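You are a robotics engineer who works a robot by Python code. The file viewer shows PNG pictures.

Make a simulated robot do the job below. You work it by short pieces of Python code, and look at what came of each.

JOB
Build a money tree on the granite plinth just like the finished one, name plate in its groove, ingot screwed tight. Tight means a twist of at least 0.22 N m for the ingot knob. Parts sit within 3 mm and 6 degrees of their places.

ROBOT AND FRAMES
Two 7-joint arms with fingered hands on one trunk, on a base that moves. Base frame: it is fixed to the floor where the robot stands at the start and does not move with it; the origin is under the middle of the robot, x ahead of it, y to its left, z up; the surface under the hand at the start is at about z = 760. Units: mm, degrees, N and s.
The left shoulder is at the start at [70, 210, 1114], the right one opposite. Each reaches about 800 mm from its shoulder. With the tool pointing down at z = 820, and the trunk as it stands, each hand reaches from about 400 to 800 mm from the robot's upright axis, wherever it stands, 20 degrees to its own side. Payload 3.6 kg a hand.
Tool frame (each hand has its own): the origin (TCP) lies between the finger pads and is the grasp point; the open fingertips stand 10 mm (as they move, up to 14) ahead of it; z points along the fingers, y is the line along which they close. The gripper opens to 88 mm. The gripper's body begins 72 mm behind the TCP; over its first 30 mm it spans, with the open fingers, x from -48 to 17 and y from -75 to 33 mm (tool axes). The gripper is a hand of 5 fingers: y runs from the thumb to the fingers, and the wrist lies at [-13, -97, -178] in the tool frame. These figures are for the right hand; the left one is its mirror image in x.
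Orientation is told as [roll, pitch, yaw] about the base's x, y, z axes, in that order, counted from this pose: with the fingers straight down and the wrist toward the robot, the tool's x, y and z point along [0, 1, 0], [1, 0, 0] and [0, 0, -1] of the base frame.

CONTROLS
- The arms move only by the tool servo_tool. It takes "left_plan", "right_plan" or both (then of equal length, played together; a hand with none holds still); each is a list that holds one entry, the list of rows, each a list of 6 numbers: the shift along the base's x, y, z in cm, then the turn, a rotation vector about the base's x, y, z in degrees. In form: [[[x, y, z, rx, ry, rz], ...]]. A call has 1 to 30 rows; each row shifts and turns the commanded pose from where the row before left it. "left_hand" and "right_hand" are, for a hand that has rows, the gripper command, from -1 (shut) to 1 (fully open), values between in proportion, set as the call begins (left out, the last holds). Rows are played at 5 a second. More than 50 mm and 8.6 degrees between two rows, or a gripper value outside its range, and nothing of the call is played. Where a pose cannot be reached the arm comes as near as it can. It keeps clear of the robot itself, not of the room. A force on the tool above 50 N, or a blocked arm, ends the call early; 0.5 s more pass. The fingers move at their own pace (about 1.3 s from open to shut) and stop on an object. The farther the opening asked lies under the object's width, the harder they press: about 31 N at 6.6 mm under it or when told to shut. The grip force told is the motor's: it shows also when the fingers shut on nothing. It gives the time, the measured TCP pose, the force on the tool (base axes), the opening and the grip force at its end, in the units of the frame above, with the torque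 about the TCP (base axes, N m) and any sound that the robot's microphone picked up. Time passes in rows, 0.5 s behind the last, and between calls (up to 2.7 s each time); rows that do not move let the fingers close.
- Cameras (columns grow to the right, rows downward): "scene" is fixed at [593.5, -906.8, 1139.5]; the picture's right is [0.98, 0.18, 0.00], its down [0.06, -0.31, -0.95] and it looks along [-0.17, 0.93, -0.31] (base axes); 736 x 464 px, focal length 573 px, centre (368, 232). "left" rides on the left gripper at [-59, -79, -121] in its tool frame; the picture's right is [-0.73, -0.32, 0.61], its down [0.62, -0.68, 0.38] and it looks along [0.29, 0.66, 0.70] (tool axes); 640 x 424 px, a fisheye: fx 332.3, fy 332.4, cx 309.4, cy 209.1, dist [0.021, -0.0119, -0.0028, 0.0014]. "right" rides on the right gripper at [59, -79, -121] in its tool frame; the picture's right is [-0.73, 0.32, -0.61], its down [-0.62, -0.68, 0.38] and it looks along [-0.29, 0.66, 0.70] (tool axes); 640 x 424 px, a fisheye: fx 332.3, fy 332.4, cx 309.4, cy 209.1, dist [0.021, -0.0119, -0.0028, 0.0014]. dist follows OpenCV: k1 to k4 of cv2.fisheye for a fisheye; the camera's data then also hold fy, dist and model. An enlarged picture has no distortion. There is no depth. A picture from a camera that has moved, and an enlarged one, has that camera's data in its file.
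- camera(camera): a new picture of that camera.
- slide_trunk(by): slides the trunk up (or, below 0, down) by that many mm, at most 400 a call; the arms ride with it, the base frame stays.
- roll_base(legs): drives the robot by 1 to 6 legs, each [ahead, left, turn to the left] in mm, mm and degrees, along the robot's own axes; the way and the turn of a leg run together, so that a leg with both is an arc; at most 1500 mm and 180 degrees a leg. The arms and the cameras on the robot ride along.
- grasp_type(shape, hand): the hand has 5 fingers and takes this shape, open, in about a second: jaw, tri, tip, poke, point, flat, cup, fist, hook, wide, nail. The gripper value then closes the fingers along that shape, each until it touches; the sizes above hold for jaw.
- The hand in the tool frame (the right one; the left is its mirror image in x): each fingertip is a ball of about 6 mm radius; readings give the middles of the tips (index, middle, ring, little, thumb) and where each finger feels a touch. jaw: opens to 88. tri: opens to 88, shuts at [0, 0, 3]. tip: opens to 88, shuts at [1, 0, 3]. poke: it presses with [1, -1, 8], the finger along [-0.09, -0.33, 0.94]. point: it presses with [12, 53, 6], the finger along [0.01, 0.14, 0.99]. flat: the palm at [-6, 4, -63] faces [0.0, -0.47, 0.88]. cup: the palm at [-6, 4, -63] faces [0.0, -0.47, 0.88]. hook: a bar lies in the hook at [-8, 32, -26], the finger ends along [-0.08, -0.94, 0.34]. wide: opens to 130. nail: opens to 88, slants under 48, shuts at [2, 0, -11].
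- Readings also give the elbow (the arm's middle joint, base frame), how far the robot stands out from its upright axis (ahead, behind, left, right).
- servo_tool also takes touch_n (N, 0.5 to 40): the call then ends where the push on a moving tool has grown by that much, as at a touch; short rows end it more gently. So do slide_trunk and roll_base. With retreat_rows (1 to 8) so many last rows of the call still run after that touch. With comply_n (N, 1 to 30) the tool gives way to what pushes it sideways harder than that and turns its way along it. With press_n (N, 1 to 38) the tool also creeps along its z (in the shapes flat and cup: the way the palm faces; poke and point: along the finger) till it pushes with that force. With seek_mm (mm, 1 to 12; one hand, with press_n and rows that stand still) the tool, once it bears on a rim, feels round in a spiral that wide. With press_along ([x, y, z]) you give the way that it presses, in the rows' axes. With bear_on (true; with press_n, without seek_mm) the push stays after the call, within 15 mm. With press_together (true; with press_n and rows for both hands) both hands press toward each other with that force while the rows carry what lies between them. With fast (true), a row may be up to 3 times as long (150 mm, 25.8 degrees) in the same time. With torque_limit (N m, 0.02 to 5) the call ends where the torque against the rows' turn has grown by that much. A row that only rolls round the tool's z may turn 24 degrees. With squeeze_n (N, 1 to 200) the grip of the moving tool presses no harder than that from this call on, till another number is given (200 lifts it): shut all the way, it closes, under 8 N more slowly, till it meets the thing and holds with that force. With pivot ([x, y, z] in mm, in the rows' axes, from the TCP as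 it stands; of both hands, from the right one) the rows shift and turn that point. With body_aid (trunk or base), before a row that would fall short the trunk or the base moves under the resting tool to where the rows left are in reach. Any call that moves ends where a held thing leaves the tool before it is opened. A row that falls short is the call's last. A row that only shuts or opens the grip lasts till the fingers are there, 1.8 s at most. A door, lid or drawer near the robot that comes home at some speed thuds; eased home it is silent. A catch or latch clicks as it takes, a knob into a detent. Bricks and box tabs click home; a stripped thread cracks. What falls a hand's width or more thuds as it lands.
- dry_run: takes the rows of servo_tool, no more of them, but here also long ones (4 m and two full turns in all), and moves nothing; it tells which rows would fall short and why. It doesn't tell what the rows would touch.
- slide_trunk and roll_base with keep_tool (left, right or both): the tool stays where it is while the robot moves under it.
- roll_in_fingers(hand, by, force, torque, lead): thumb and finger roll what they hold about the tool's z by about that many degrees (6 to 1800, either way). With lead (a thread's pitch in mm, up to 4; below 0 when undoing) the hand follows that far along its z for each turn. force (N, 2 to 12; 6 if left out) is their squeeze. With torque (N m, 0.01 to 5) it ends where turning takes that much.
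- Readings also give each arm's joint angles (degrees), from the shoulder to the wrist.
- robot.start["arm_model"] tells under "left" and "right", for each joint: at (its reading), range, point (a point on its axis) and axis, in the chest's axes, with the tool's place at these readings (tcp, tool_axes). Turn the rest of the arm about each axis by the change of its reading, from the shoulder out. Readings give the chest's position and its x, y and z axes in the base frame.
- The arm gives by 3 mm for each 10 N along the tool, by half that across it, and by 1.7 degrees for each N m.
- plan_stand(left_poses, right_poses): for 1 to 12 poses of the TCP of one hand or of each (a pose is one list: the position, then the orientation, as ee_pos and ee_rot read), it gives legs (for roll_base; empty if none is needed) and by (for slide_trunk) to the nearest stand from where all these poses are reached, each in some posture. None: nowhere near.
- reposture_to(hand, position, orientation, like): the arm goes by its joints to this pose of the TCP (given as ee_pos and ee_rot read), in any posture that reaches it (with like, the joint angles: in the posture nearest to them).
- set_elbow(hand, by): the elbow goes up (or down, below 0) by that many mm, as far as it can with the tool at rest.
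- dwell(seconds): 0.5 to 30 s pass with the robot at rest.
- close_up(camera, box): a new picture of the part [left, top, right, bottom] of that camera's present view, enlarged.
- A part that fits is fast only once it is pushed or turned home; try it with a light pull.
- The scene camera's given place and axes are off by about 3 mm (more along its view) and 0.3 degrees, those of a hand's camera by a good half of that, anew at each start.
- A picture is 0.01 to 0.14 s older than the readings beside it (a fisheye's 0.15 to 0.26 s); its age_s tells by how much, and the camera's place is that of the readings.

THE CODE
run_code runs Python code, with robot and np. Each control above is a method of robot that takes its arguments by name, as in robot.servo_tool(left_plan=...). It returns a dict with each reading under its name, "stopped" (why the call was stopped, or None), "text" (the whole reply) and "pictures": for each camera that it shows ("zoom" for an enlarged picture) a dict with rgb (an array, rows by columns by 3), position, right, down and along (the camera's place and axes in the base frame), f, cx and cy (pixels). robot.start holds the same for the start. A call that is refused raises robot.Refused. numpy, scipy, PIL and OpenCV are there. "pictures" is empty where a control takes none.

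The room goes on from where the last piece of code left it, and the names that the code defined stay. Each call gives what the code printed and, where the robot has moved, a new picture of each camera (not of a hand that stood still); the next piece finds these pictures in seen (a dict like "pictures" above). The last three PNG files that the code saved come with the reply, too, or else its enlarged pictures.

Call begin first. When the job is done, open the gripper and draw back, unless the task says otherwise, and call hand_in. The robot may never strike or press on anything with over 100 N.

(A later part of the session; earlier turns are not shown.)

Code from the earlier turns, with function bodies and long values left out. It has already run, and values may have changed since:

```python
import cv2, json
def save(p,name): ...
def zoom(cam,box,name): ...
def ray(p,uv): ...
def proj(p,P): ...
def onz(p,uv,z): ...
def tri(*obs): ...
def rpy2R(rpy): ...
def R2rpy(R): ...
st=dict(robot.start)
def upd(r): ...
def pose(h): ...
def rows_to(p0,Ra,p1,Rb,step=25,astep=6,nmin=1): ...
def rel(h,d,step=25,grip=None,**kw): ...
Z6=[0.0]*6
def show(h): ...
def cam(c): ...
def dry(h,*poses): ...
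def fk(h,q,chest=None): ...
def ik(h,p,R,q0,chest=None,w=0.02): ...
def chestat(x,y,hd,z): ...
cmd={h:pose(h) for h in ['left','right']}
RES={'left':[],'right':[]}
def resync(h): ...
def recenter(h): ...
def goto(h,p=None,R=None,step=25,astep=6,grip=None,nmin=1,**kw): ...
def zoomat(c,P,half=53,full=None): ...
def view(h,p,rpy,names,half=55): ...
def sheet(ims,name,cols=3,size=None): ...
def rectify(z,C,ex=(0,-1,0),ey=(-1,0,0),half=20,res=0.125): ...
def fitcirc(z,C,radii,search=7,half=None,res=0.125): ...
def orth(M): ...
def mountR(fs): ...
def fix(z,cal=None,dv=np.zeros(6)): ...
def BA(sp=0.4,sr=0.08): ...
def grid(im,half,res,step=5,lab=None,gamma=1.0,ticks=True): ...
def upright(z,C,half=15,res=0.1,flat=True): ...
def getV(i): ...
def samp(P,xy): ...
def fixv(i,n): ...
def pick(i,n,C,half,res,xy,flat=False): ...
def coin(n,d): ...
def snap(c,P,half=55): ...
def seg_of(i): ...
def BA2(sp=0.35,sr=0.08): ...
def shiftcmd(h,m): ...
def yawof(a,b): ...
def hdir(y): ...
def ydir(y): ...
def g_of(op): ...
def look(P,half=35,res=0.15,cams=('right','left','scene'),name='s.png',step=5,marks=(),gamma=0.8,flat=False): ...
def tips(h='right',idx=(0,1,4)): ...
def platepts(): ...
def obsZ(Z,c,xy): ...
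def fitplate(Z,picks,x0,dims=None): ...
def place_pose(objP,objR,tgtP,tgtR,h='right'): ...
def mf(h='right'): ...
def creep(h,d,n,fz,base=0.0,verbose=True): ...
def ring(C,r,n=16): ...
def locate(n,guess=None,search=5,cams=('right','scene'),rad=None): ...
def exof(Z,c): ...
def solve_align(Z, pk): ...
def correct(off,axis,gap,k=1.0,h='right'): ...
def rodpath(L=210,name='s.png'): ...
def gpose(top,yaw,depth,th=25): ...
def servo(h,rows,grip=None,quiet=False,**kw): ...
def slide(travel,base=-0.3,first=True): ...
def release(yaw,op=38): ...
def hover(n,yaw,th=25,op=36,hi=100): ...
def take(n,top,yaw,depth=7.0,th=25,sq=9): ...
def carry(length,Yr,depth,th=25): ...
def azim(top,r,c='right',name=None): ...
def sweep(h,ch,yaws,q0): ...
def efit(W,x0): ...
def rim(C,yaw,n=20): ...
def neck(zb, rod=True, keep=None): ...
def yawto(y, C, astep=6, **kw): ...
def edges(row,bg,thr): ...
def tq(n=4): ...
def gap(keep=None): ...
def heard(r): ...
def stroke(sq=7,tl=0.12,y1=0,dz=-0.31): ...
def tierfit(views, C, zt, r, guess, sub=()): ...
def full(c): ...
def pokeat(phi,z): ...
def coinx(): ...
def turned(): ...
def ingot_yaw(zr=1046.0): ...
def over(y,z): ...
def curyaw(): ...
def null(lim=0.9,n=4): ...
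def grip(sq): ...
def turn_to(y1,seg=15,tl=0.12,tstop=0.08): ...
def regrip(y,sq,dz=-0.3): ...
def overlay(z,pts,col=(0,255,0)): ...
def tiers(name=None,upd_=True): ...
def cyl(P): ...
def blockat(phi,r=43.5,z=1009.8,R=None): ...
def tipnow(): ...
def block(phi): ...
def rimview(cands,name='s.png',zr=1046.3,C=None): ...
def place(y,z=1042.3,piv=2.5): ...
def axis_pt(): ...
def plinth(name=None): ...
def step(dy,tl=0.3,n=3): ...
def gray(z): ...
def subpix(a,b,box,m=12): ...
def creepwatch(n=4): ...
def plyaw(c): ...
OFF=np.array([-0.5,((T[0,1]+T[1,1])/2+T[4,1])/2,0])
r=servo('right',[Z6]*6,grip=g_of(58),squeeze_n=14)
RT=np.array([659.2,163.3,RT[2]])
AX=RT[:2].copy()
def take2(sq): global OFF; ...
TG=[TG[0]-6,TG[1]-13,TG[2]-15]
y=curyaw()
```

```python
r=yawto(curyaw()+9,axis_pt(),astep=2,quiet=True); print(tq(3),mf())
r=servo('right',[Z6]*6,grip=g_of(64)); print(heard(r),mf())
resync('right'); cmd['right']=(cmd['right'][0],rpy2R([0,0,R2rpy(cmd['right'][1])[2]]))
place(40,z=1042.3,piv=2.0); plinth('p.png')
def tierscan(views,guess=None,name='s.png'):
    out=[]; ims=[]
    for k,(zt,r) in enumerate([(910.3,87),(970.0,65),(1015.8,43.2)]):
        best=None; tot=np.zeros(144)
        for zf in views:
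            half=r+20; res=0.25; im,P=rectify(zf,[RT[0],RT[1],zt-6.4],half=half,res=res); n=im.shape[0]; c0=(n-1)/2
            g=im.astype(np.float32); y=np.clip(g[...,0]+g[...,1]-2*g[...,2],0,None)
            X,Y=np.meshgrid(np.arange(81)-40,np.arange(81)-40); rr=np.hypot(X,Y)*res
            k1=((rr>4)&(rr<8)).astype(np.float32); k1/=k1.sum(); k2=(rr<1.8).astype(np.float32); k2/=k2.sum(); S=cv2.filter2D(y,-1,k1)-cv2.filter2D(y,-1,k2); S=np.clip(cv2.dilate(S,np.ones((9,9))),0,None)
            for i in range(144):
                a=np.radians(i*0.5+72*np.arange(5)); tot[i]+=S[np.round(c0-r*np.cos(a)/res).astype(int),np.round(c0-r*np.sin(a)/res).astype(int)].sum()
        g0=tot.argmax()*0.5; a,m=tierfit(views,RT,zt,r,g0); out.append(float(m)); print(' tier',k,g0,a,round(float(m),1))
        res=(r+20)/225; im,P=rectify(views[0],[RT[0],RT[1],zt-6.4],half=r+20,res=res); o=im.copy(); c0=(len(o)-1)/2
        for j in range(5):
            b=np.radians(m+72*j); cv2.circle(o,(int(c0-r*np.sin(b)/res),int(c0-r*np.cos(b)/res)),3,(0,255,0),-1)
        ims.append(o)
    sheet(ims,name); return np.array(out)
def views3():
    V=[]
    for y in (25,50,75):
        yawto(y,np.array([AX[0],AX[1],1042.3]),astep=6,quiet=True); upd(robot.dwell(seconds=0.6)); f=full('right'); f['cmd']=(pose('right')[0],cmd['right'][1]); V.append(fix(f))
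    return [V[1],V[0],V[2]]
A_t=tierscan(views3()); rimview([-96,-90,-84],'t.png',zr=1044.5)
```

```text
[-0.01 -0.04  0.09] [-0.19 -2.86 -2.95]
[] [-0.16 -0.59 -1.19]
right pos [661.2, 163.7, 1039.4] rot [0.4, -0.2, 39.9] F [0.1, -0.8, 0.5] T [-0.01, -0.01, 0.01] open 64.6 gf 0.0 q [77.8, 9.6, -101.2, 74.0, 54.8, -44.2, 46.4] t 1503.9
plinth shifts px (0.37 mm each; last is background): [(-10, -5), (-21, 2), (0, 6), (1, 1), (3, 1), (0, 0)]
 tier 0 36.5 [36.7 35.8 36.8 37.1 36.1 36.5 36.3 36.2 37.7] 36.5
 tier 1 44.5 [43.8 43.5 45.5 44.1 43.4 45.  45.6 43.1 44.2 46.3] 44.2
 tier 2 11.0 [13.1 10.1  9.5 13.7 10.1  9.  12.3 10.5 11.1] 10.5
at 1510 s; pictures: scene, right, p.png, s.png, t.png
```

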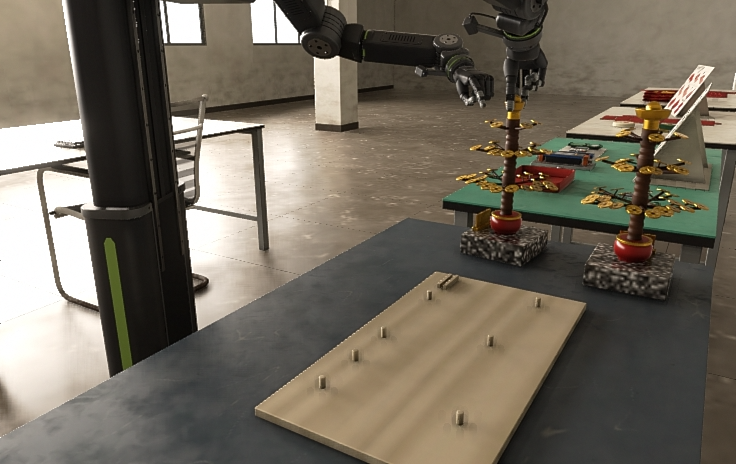

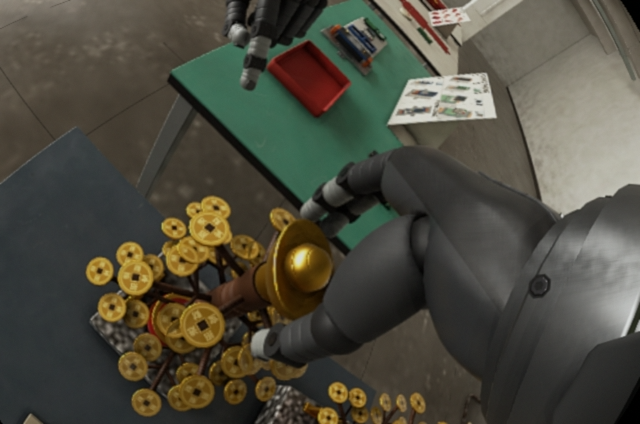

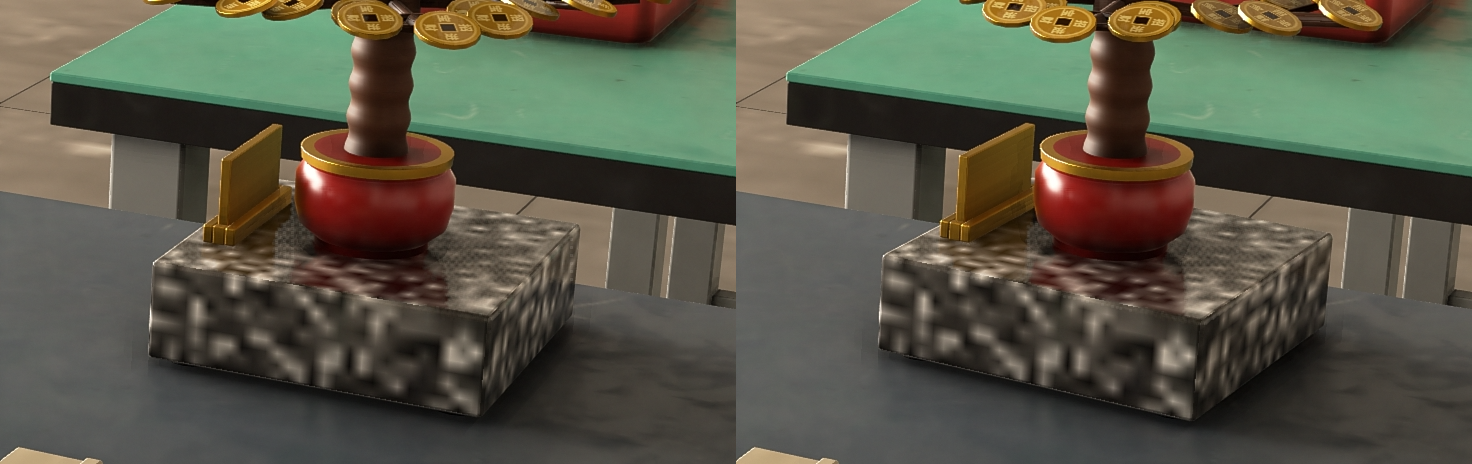

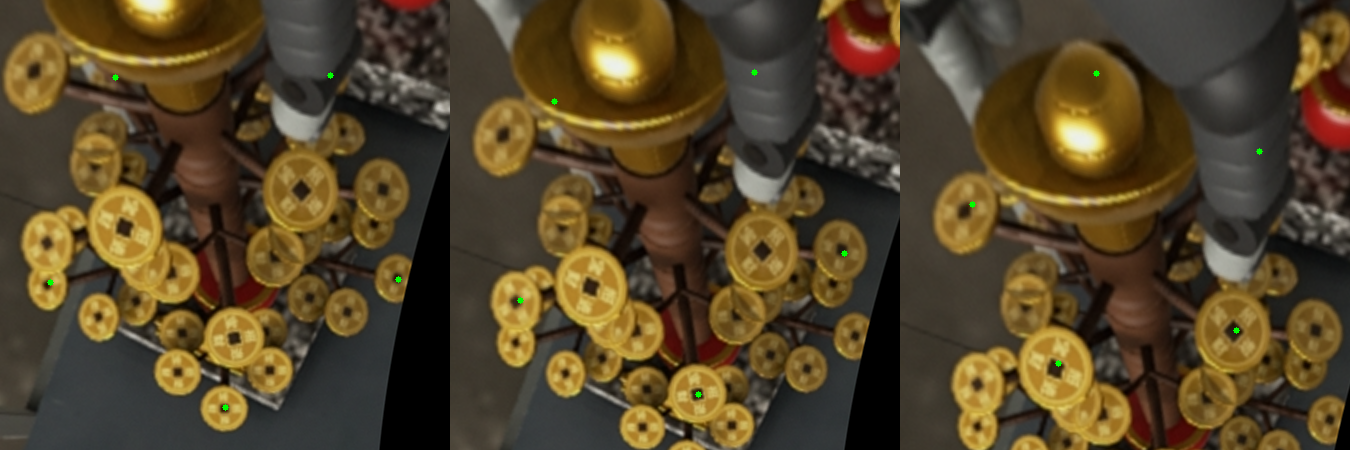

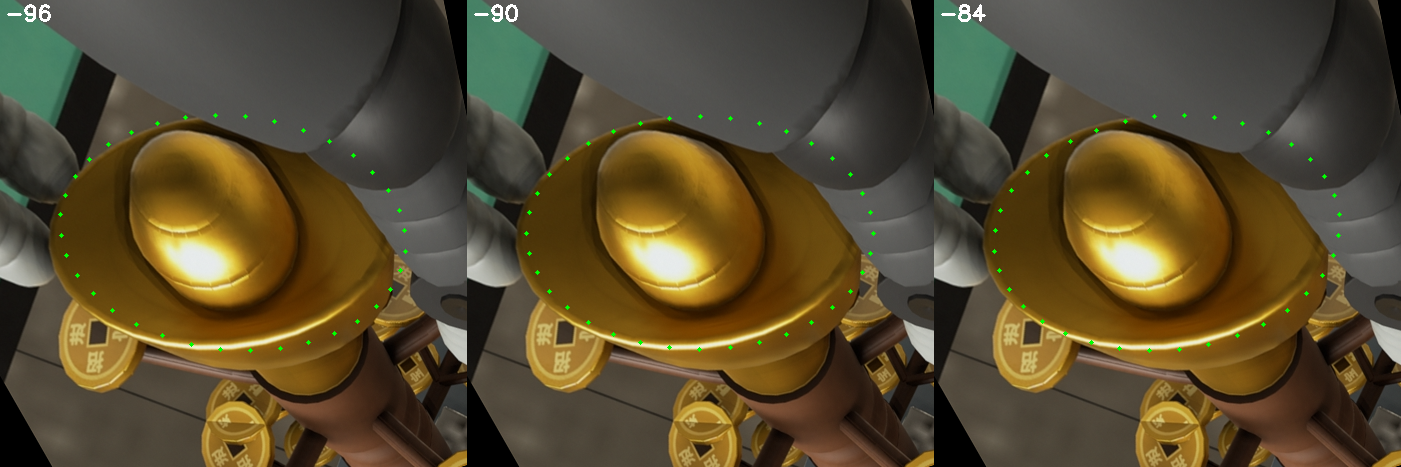

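```python
def place(y,z=1042.3,piv=2.0):
    C=np.array([AX[0],AX[1],z])
    if abs(y-curyaw())>0.2: yawto(y,C,astep=5,quiet=True)
    for i in range(5):
        upd(robot.dwell(seconds=0.5)); d=C+piv*ydir(y)-pose('right')[0]
        if np.linalg.norm(d)<0.9: break
        rel('right',d*0.7,quiet=True)
    cmd['right']=(pose('right')[0],cmd['right'][1]); RES['right']=[]; show('right')
def stroke2(y1,seg=12,tl=0.6,tstop=9,n=2):
    while abs(curyaw()-y1)>0.5:
        dy=float(np.clip(curyaw()-y1,-seg,seg)); t=step(dy,tl=tl,n=n)
        if np.hypot(*mf()[:2])>2: null(1.2,2)
        if np.hypot(*mf()[:2])>4 or t>tstop: print('halt'); return False
    return True
RT=np.array([659.4,164.0,RT[2]]); AX=RT[:2].copy()
place(1); take2(14)
ok=stroke2(9,seg=8); plinth()
ok=ok and stroke2(21); plinth()
```

```text
right pos [661.7, 163.9, 1041.2] rot [0.0, 0.0, 1.0] F [0.1, -0.2, -0.7] T [-0.02, 0.05, 0.01] open 64.6 gf 0.1 q [77.0, 0.9, -101.2, 70.7, 42.6, -69.7, 88.3] t 1518.3
tips [[8.3, 14.9], [-7.6, 15.1], [-0.5, -23.3]] OFF [ 1.16 -3.72  0.  ] F [ 0.61 -0.14  0.05] 23.1 [662.7, 162.9, 1040.8]
 yaw 9.0 [663.2, 163.1, 1040.4] F [ 2.1  -2.39  0.24] Ftool [-2.7  1.7 -0.2] Tz -0.15 -0.130 op 23.2 gf 13.4 [[7.2, 15.7], [-7.6, 15.1], [1.3, -22.8]] FL [ 0.3  0.  -0.3]  
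plinth shifts px (0.37 mm each; last is background): [(-10, -5), (-21, 2), (0, 6), (1, 1), (3, 1), (0, 0)]
 yaw 21.0 [662.8, 163.3, 1040.6] F [ 1.17 -0.43  0.13] Ftool [-0.8  0.9 -0.1] Tz -0.22 -0.190 op 22.1 gf 14.8 [[7.5, 16.2], [-7.9, 14.7], [-0.2, -23.1]] FL [-0.2  0.3  0.2]  
plinth shifts px (0.37 mm each; last is background): [(-10, -5), (-21, 2), (0, 6), (1, 1), (3, 1), (0, 0)]
at 1530 s; pictures: scene, right, 2315_zoom.png, 2320_zoom.png
```

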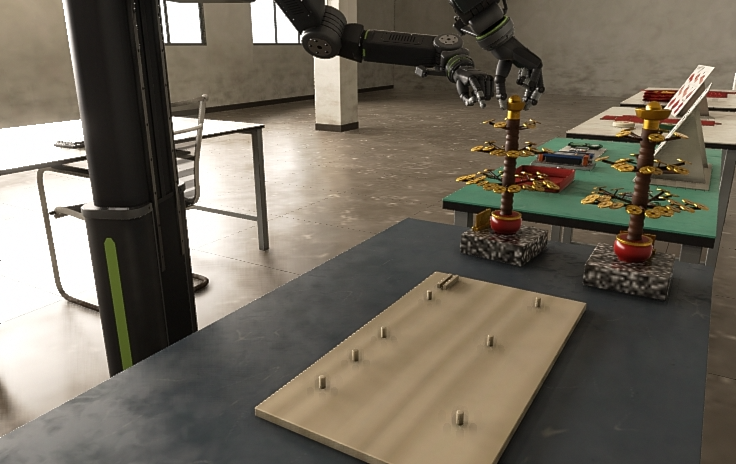

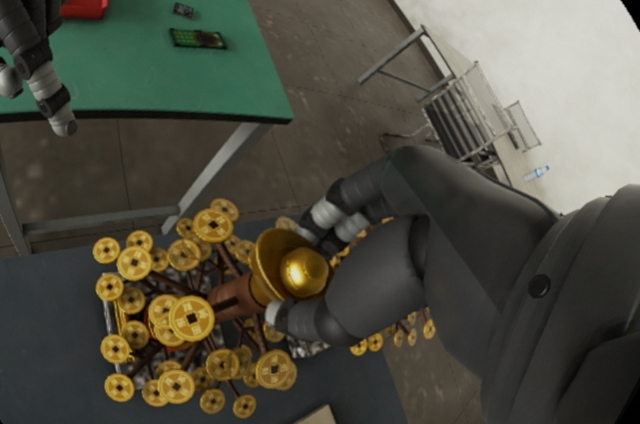

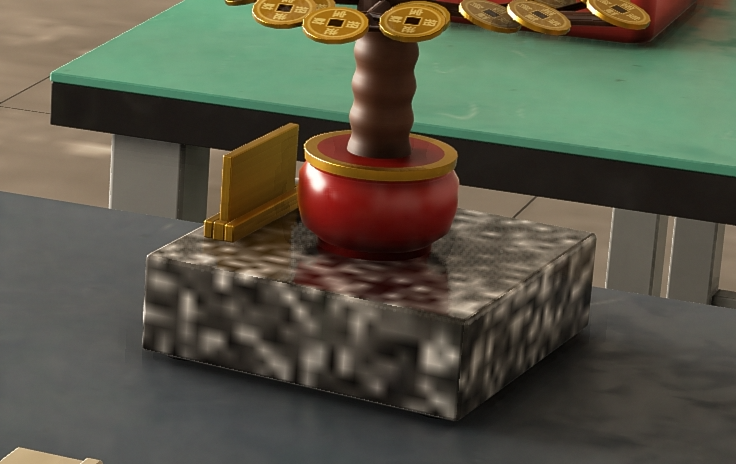

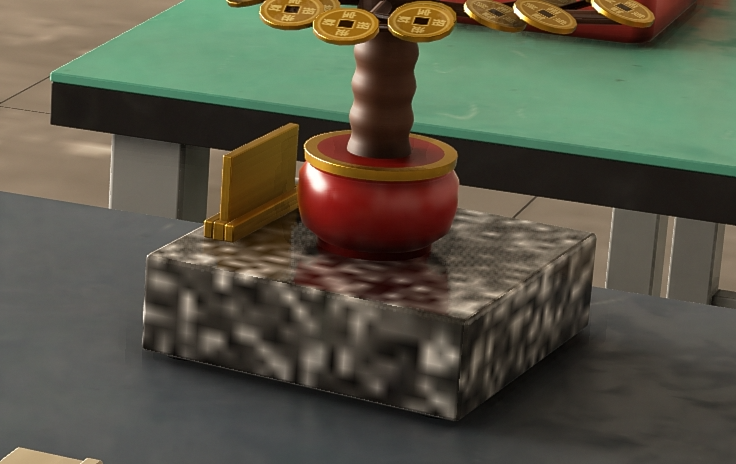

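```python
ok=stroke2(100); plinth()
r=servo('right',[Z6]*6,grip=g_of(64)); print(heard(r),mf())
resync('right'); cmd['right']=(cmd['right'][0],rpy2R([0,0,R2rpy(cmd['right'][1])[2]]))
place(75); A_m=tierscan(views3()); rimview([-4,3,10],'t.png',zr=1044.5)
```

```text
yaw 33.0 [662.0, 164.2, 1040.8] F [ 0.51  2.35 -0.24] Ftool [1.7 1.7 0.2] Tz -0.17 -0.170 op 22.7 gf 14.2 [[7.5, 16.2], [-7.9, 14.7], [-0.7, -23.1]] FL [ 0.  -0.2  0.1]  
 yaw 45.0 [663.5, 164.6, 1040.8] F [ 2.08 -1.44 -0.42] Ftool [-2.5  0.5  0.4] Tz -0.16 -0.140 op 22.1 gf 13.4 [[6.8, 15.9], [-6.9, 14.0], [0.2, -23.3]] FL [-0. -0. -0.]  
 yaw 57.0 [663.8, 165.4, 1039.7] F [ 1.75  1.46 -0.69] Ftool [-0.7  2.2  0.7] Tz -0.20 -0.155 op 22.2 gf 14.4 [[7.0, 15.8], [-6.0, 14.0], [0.9, -23.3]] FL [-0.2 -0.2  0.2]  
 yaw 69.0 [663.0, 166.9, 1041.1] F [-1.36 -0.11 -0.19] Ftool [ 1.2 -0.6  0.2] Tz -0.16 -0.140 op 21.2 gf 14.0 [[6.9, 16.3], [-8.2, 14.2], [-0.1, -22.8]] FL [-0.1 -0.   0.3]  
 yaw 81.0 [662.3, 168.0, 1040.1] F [-1.42  0.11  0.14] Ftool [ 1.4 -0.1 -0.1] Tz -0.13 -0.125 op 21.6 gf 13.8 [[8.4, 15.5], [-8.2, 14.2], [0.0, -22.9]] FL [0.2 0.1 0.2]  
 yaw 93.0 [662.4, 168.5, 1039.9] F [-2.18 -1.12 -0.07] Ftool [ 2.2 -1.   0.1] Tz -0.16 -0.100 op 21.4 gf 13.9 [[6.5, 14.5], [-8.2, 14.2], [-0.7, -24.4]] FL [-0.1  0.   0.1]  
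 yaw 100.0 [662.0, 168.4, 1039.8] F [ 1.04  1.62 -0.1 ] Ftool [-1.3  1.4  0.1] Tz -0.12 -0.115 op 21.6 gf 14.2 [[7.0, 16.0], [-6.9, 13.5], [0.6, -23.1]] FL [ 0.1 -0.3  0.2]  
plinth shifts px (0.37 mm each; last is background): [(-10, -5), (-21, 2), (0, 6), (1, 1), (3, 1), (0, 0)]
[] [ 0.18  0.24 -0.76]
right pos [659.6, 166.1, 1041.8] rot [0.0, -0.2, 74.9] F [0.4, 0.8, 0.3] T [-0.02, -0.01, -0.02] open 64.5 gf 0.1 q [75.4, 8.6, -95.0, 61.2, 94.6, -41.6, -23.3] t 1567.3
 tier 0 55.0 [57.  55.  54.  55.1 56.3 55.6 54.9 54.7 54.3 55.6] 55.1
 tier 1 13.0 [19.1 13.4 11.6 12.5 13.9 13.8 13.6 12.5 12.  12.7] 13.0
 tier 2 53.5 [53.1 51.7 54.5 55.5 54.3 53.8 52.4 52.2] 53.4
at 1575 s; pictures: scene, right, s.png, t.png
```

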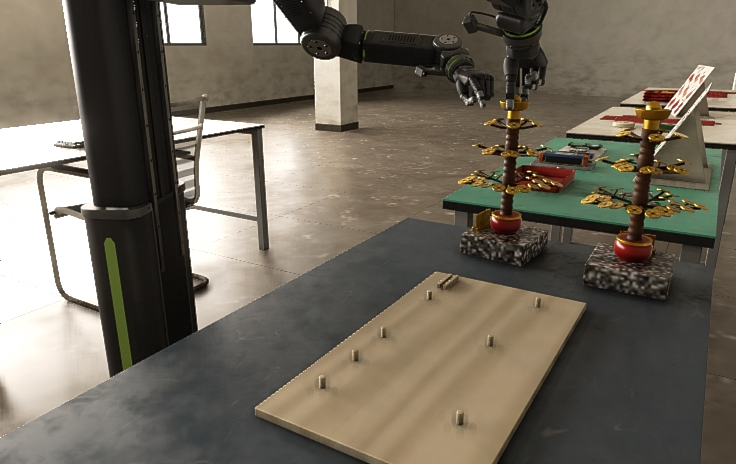

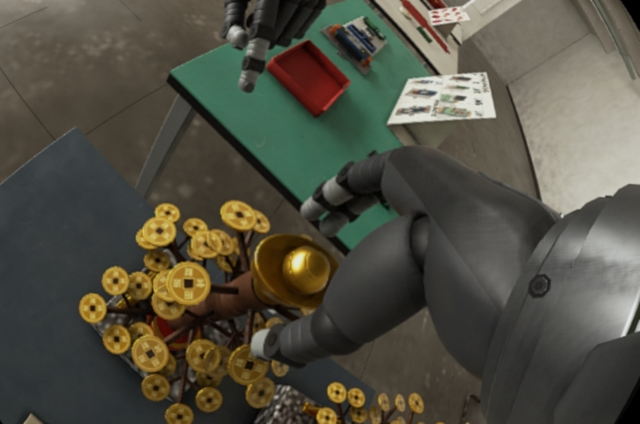

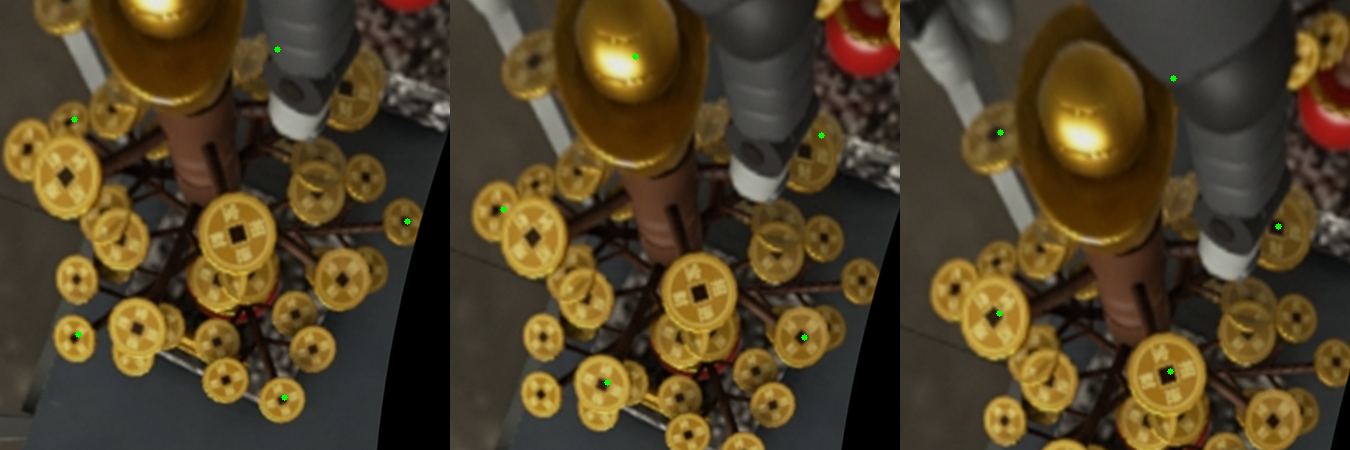

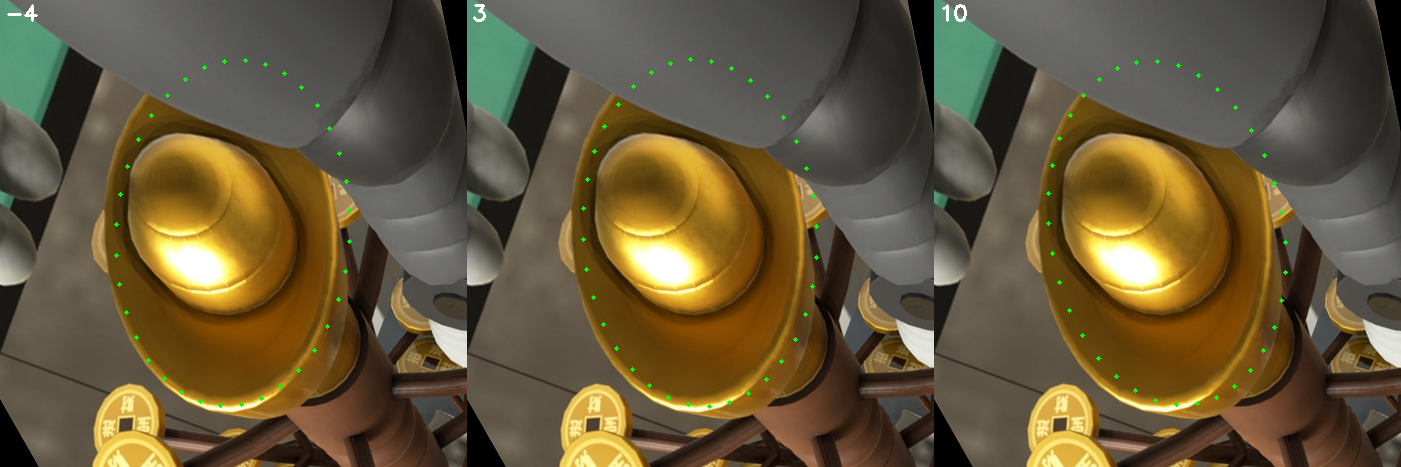

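```python
RT=np.array([659.8,164.6,RT[2]]); AX=RT[:2].copy()
place(3,piv=2.5); take2(10)
ok=stroke2(88); plinth()
r=servo('right',[Z6]*6,grip=g_of(64)); print(heard(r),mf())
resync('right'); cmd['right']=(cmd['right'][0],rpy2R([0,0,R2rpy(cmd['right'][1])[2]]))
place(75); A_l=tierscan(views3()); rimview([74,81,88],'t.png',zr=1044.5)
```

```text
right pos [662.4, 164.9, 1041.5] rot [0.4, 0.1, 2.9] F [0.5, 0.4, -0.1] T [0.0, 0.03, 0.0] open 64.5 gf 0.0 q [79.6, 0.5, -105.8, 70.6, 45.7, -65.6, 89.2] t 1580.3
tips [[8.6, 21.8], [-8.1, 22.4], [0.2, -32.5]] OFF [-0.26 -4.01 -0.  ] F [ 0.19 -0.16 -0.02] 39.4 [662.6, 165.0, 1041.1]
 yaw 15.0 [662.6, 164.7, 1040.7] F [ 1.01 -0.49 -0.08] Ftool [-0.7  0.9  0.1] Tz -0.13 -0.130 op 38.1 gf 10.4 [[7.4, 21.5], [-8.1, 22.4], [0.6, -31.4]] FL [ 0.   0.6 -0.2]  
 yaw 27.0 [661.4, 165.2, 1040.7] F [ 2.71 -1.53 -1.5 ] Ftool [-2.6  1.7  1.5] Tz -0.10 -0.085 op 37.6 gf 10.3 [[7.4, 21.5], [-8.1, 22.4], [-0.6, -31.4]] FL [ 0.2  0.1 -0.2]  
 yaw 39.0 [662.3, 166.7, 1040.9] F [-0.98  1.13 -2.59] Ftool [ 1.5 -0.1  2.6] Tz -0.10 -0.105 op 37.9 gf 10.2 [[7.0, 21.1], [-6.9, 21.6], [0.3, -31.9]] FL [-0.   0.1 -0.2]  
 yaw 51.0 [661.4, 166.8, 1040.3] F [-1.73  0.39 -2.69] Ftool [ 1.6 -0.8  2.7] Tz -0.07 -0.095 op 37.5 gf 9.8 [[7.0, 19.8], [-7.3, 21.9], [0.3, -30.9]] FL [ 0.2 -0.1 -0. ]  
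 yaw 63.0 [660.3, 166.8, 1040.6] F [-0.28  0.44 -1.81] Ftool [0.4 0.3 1.8] Tz -0.08 -0.070 op 38.4 gf 9.9 [[7.0, 19.8], [-7.3, 21.9], [0.2, -30.7]] FL [ 0.3 -0.4  0. ]  
 yaw 75.0 [659.9, 167.0, 1040.5] F [ 0.22  0.13 -1.93] Ftool [-0.2  0.2  1.9] Tz -0.06 -0.085 op 37.8 gf 9.7 [[7.0, 19.8], [-7.3, 21.9], [-0.5, -30.9]] FL [-0.1 -0.1 -0.1]  
 yaw 87.0 [659.4, 168.1, 1039.6] F [ 2.3   1.07 -1.66] Ftool [-2.3  1.2  1.6] Tz -0.04 -0.050 op 37.6 gf 10.2 [[7.0, 19.8], [-7.3, 21.9], [-0.5, -30.9]] FL [-0.1  0.4  0. ]  
 yaw 88.0 [661.0, 168.0, 1041.0] F [-0.99  0.4  -1.55] Ftool [1.  0.4 1.6] Tz -0.01 -0.055 op 37.5 gf 6.7 [[6.8, 21.7], [-7.0, 21.7], [0.7, -32.0]] FL [ 0.4 -0.1  0. ]  
plinth shifts px (0.37 mm each; last is background): [(-10, -5), (-21, 2), (0, 6), (1, 1), (3, 1), (0, 0)]
[] [ 0.01  0.05 -0.84]
right pos [660.5, 165.8, 1042.1] rot [0.5, 0.0, 75.1] F [-0.3, -0.5, 0.2] T [-0.01, -0.01, 0.02] open 65.4 gf 0.0 q [77.0, 8.0, -98.3, 60.1, 99.3, -40.0, -25.1] t 1616.0
 tier 0 61.0 [61.9 61.2 60.1 60.1 61.1 60.7 60.5 60.9 59.8] 60.7
 tier 1 26.0 [20.  26.8 25.4 25.2 26.5 25.7 25.3 26.1 26.1 25.  24.8] 25.4
 tier 2 67.0 [68.8 68.3 66.1 67.1 67.4 66.9 68.2 65.6] 67.2
at 1623 s; pictures: scene, s.png, t.png
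```

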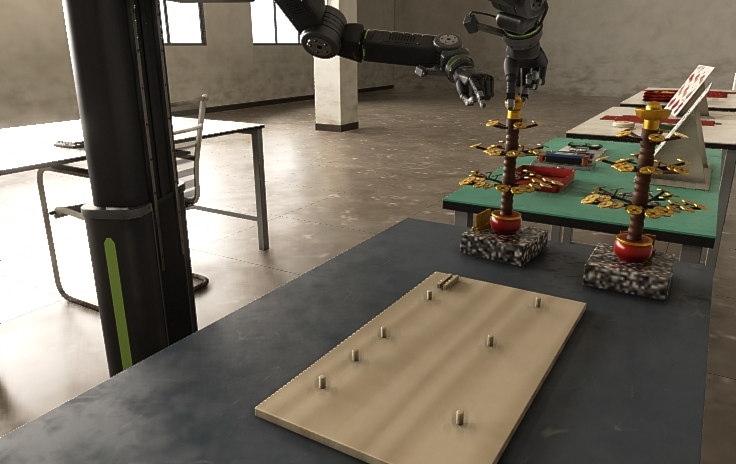

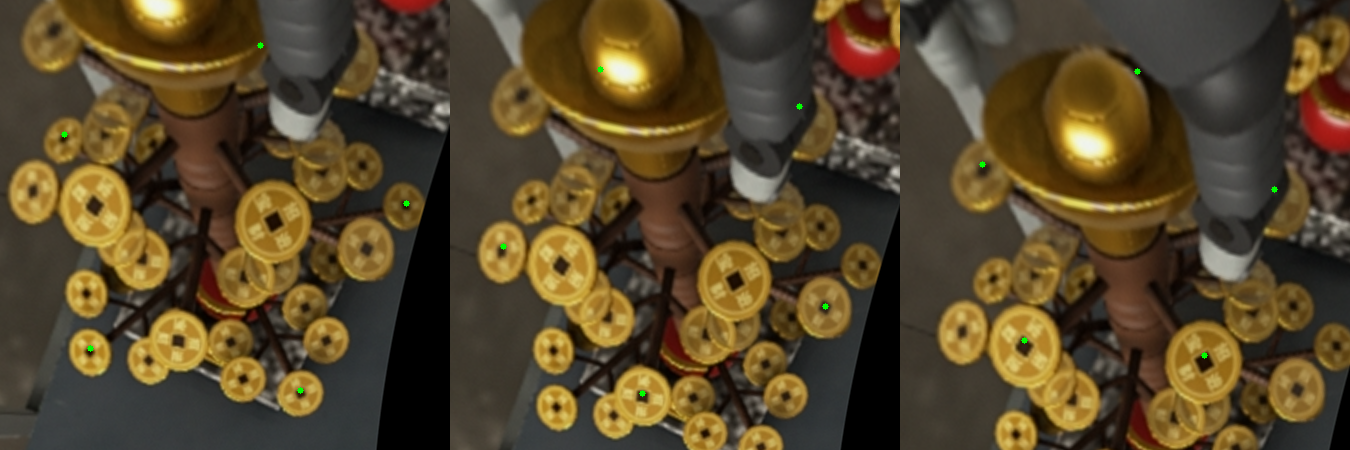

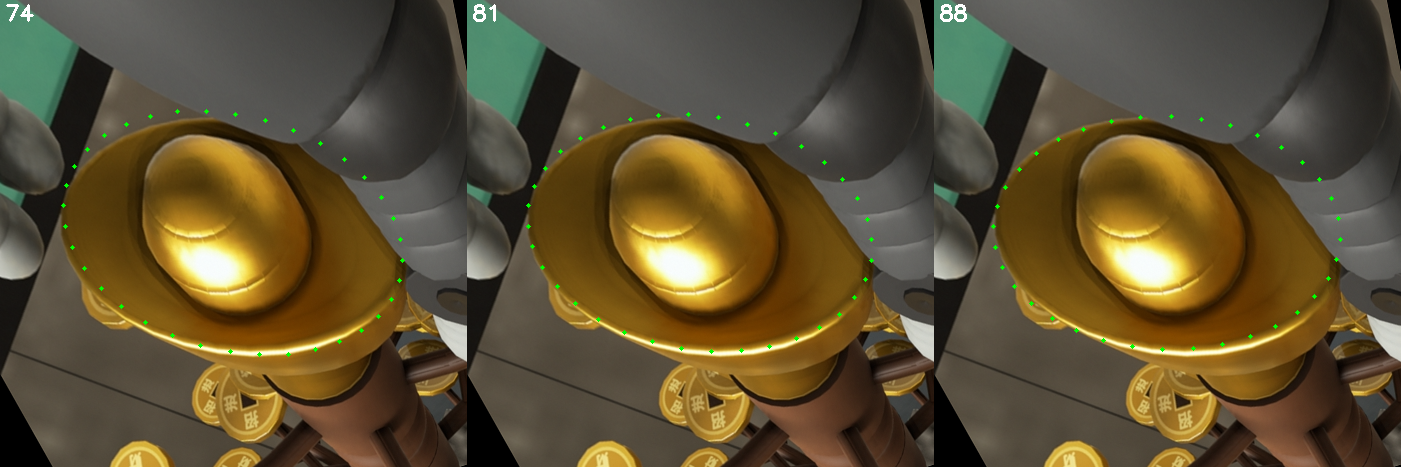

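```python
place(50)
resync('left'); upd(robot.dwell(seconds=0.5)); tipL=np.array(st['left_fingertips'][0]); print(tipL,st['left_fingertips'],st['left_opening'])
def lp(phi,r,z):
    R=rpy2R([0,-25,phi-180+8]); return blockat(phi,r,z,R),R
paths={'big':[lp(105,150,1010),lp(105,150,903),lp(105,92,903),lp(130,92,903),lp(156,92,903),lp(154,140,903)],
 'mid':[lp(154,140,964),lp(130,140,964),lp(100,130,964),lp(100,67,963.5),lp(125,67,963.5),lp(153,67,963.5),lp(150,130,980)]}
print(dry('left',*(paths['big']+paths['mid']))['text'][:500])
for p,R in paths['big'][2:5]: print(p.round(),'wrist',(p+R@np.array([13,-97,-178])).round(),'cam',(p+R@np.array([-59,-79,-121])).round())
show('left')
```

```text
right pos [660.9, 166.4, 1042.8] rot [0.3, -0.1, 50.1] F [-0.1, -0.6, -0.6] T [0.03, -0.04, -0.02] open 65.4 gf 0.1 q [86.2, 7.0, -115.0, 71.1, 72.9, -30.8, 34.3] t 1629.3
[-11.7  53.3   0.3] [[-11.7, 53.3, 0.3], [7.9, -6.6, -47.5], [21.3, -8.5, -53.1], [31.0, -8.7, -57.0], [-14.7, 25.7, -22.5]] 0.0
left hand would fall short: row 2, 3, 9 (row 2: joint 6 at its end (1 is at the shoulder); short by 33.0 mm and 0.0 degrees; another posture of the arm reaches the last pose; with body_aid the robot looks for a place from which the rows are in reach)
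left fingertips at the last pose, as now bent (base frame): [[548.0, 230.0, 981.0], [487.0, 276.0, 999.0], [488.0, 289.0, 1003.0], [490.0, 299.0, 1006.0], [515.0, 240.0, 990.0]]
[628. 303. 881.] wrist [ 576.  458. 1001.] cam [526. 393. 957.]
[572. 276. 881.] wrist [ 460.  395. 1001.] cam [442. 314. 957.]
[532. 227. 881.] wrist [ 379.  284. 1001.] cam [398. 204. 957.]
left pos [590.2, 330.5, 1002.8] rot [-0.1, -24.8, -59.5] F [0.4, 0.1, -0.6] T [0.0, 0.0, -0.02] open 0.0 gf 0.0 q [20.8, 44.5, -23.9, 76.8, 108.6, -59.0, -78.7] t 1629.8
at 1630 s; pictures: scene, right
```

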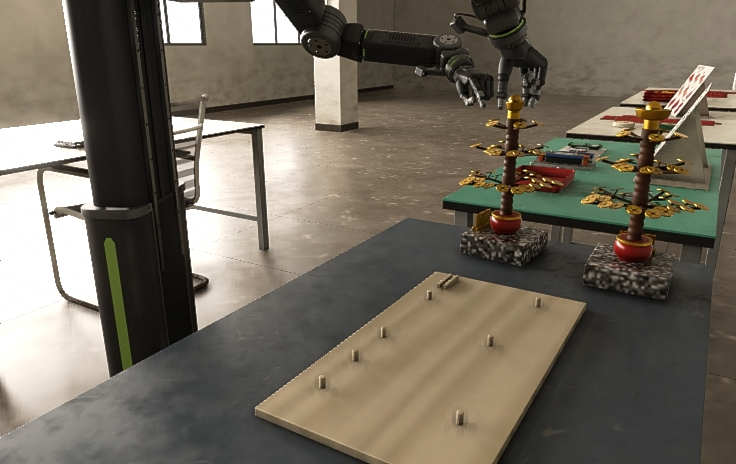

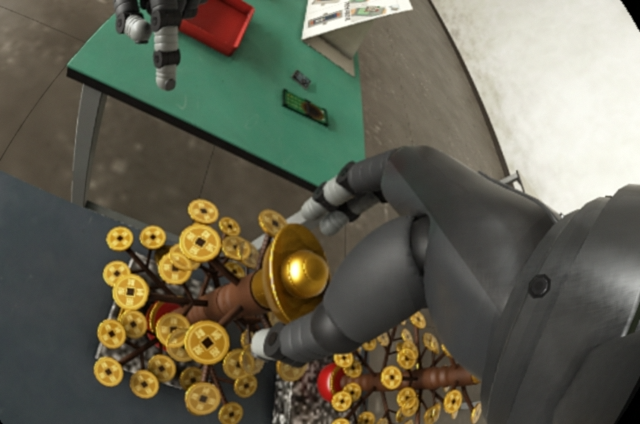

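```python
def lp(phi,r,z):
    R=rpy2R([0,-22,-45+(phi-110)*0.4]); return blockat(phi,r,z,R),R
paths={'big':[lp(112,150,1010),lp(112,145,903),lp(112,95,903),lp(130,92,903),lp(156,92,903),lp(154,140,903)],
 'mid':[lp(154,140,964),lp(130,140,964),lp(108,130,964),lp(108,68,963.5),lp(125,67,963.5),lp(153,67,963.5),lp(150,130,980)]}
t=dry('left',*(paths['big']+paths['mid']))['text']; print(t[:300])
if t.startswith('every'):
    goto('left',*lp(112,150,1010),step=15,astep=4,quiet=True); goto('left',*lp(112,145,903),step=15,quiet=True); r=goto('left',*lp(112,110,903),step=5,touch_n=3); print(r['stopped'])
    upd(robot.dwell(seconds=0.6)); print(tipnow(),mf('left'))
    P=np.array([RT[0]+90*np.cos(np.radians(120)),RT[1]+90*np.sin(np.radians(120)),903]); Z=look(P,half=45,res=0.19,step=10,name='t.png',cams=('right','left'))
```

```text
every row is in reach
left fingertips at the last pose, as now bent (base frame): [[548.0, 230.0, 981.0], [494.0, 282.0, 1003.0], [497.0, 295.0, 1007.0], [501.0, 305.0, 1010.0], [517.0, 243.0, 992.0]]
None
[108.9 111.5 904.1] [-0.2  -0.26 -0.35]
at 1637 s; pictures: scene, left, t.png
```

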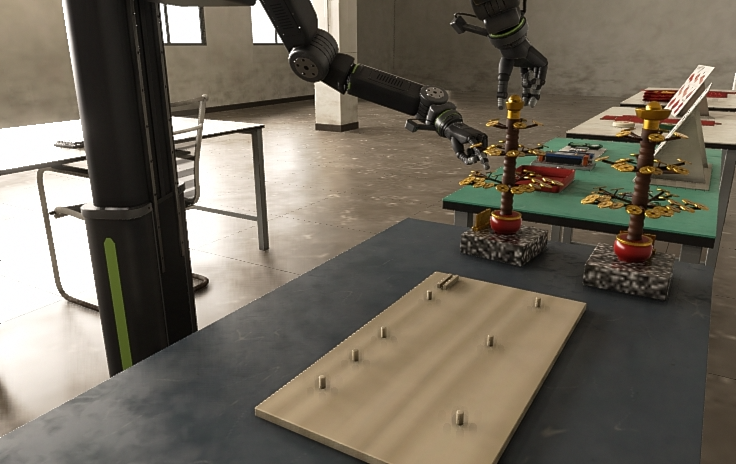

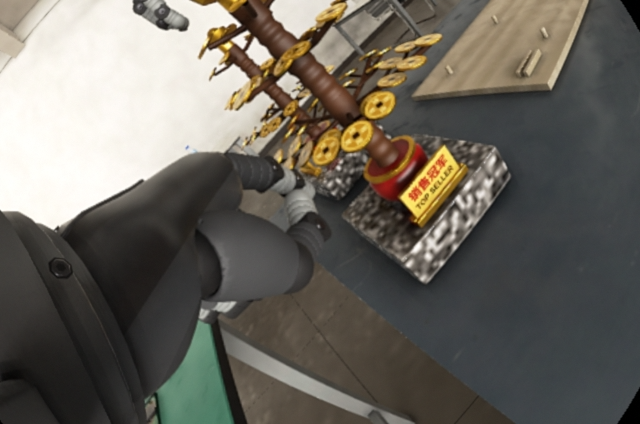

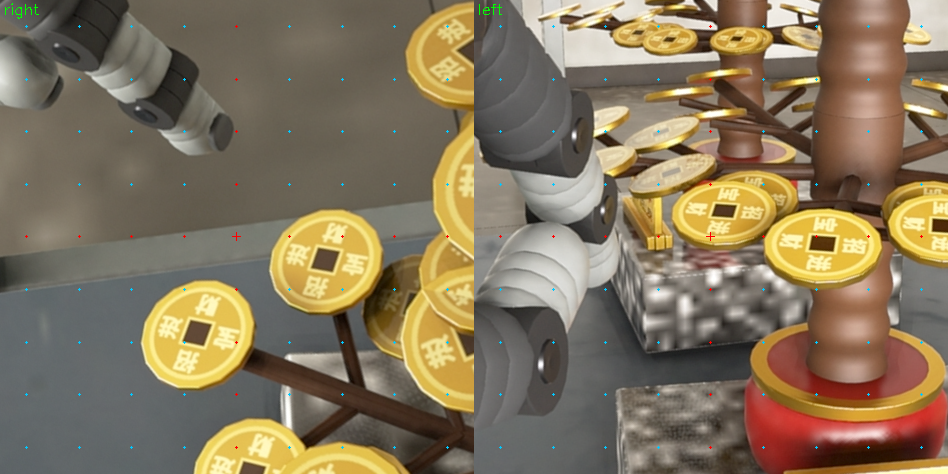

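```python
def arc(phi0,phi1,r,z,dphi=2.0,tn=3):
    rows=[]; p0,Ra=cmd['left']
    for ph in np.linspace(phi0,phi1,int(np.ceil(abs(phi1-phi0)/dphi))+1)[1:]:
        p,R=lp(ph,r,z); rows+=rows_to(p0,Ra,p,R,50,8,1); p0,Ra=p,R
    res=servo('left',rows,quiet=True,touch_n=tn); upd(robot.dwell(seconds=0.6)); print('arc to',phi1,res['stopped'],heard(res),tipnow(),mf('left')); return not res['stopped']
def view1():
    upd(robot.dwell(seconds=0.5)); f=full('right'); f['cmd']=(pose('right')[0],cmd['right'][1]); return [fix(f)]
r=goto('left',*lp(114,91,902),step=4,touch_n=3); print(r['stopped'])
ok=arc(114,138,91,902); tierscan(view1())
if ok: ok=arc(138,153,91,902); A=tierscan(view1())
plinth()
```

```text
None
arc to 138 None [] [ 90.8 137.5 902.5] [ 0.46  0.4  -0.06]
 tier 0 2.5 [4.7 3.1 1.4] 3.1
 tier 1 38.5 [39.9 37.4 37.1] 37.4
 tier 2 5.0 [7.7 4.7 1.9] 4.7
arc to 153 None [] [ 92.1 153.4 902. ] [0.73 0.66 0.01]
 tier 0 18.5 [19.6 18.1 17. ] 18.1
 tier 1 53.0 [53.8 51.6 51.6] 51.6
 tier 2 16.5 [19.1 16.  13.6] 16.0
plinth shifts px (0.37 mm each; last is background): [(-10, -5), (-21, 2), (0, 6), (1, 1), (3, 1), (0, 0)]
at 1647 s; pictures: scene, left, s.png
```

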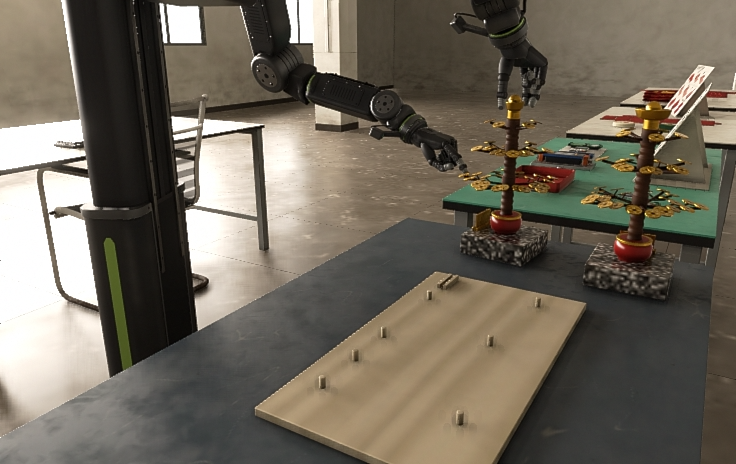

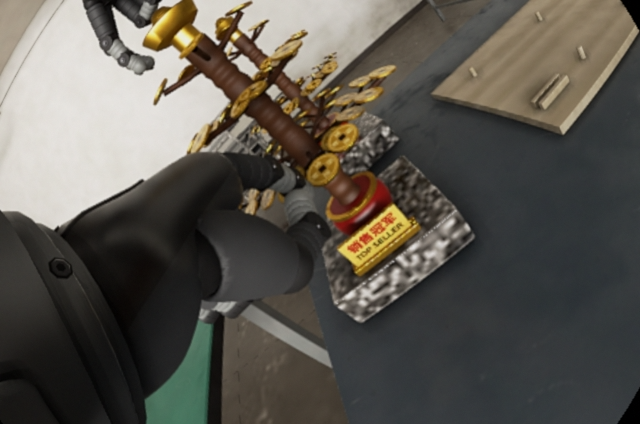

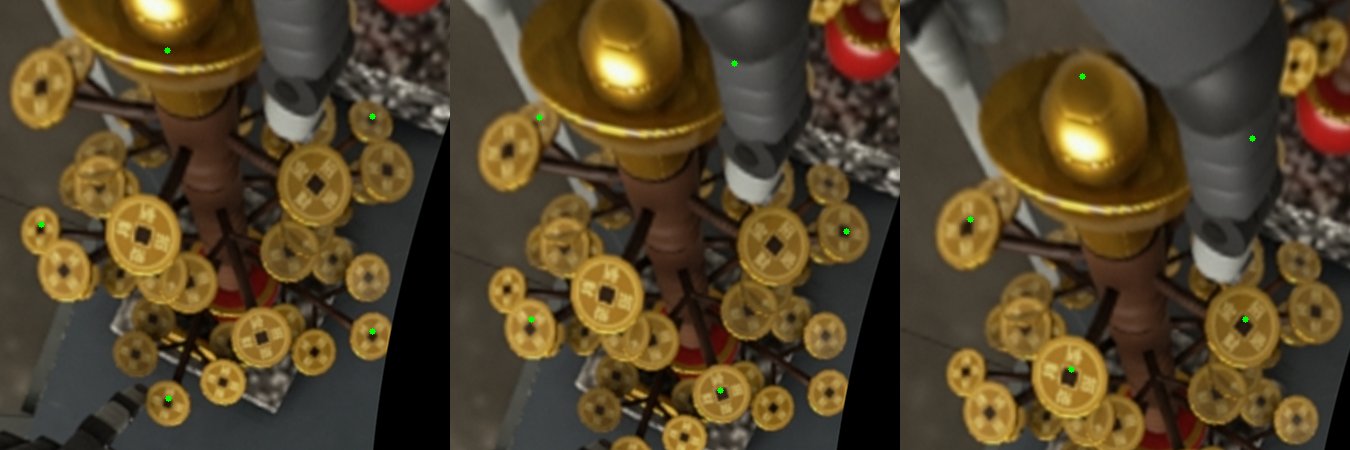

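```python
goto('left',*lp(149,93,902),step=4,quiet=True); goto('left',*lp(148,140,905),step=12,quiet=True); goto('left',*lp(148,140,964),step=15,quiet=True)
goto('left',*lp(125,140,964),step=15,quiet=True); goto('left',*lp(102,115,964),step=15,quiet=True)
r=goto('left',*lp(102,68,962.5),step=5,touch_n=3); print(r['stopped']); upd(robot.dwell(seconds=0.5)); print(tipnow())
ok=arc(102,132,68,962.5); A=tierscan(view1())
P=np.array([RT[0]+68*np.cos(np.radians(135)),RT[1]+68*np.sin(np.radians(135)),963]); Z=look(P,half=45,res=0.19,step=10,name='t.png',cams=('right','left'))
```

```text
None
[ 68.2 101.6 963.3]
arc to 132 None [] [ 71.5 131.2 962.5] [0.77 0.36 0.02]
 tier 0 21.0 [22.2 20.7 19.5] 20.7
 tier 1 7.5 [5.3 9.5 8.5] 8.5
 tier 2 30.5 [33.  29.6 27.2] 29.6
at 1663 s; pictures: scene, left, s.png, t.png
```

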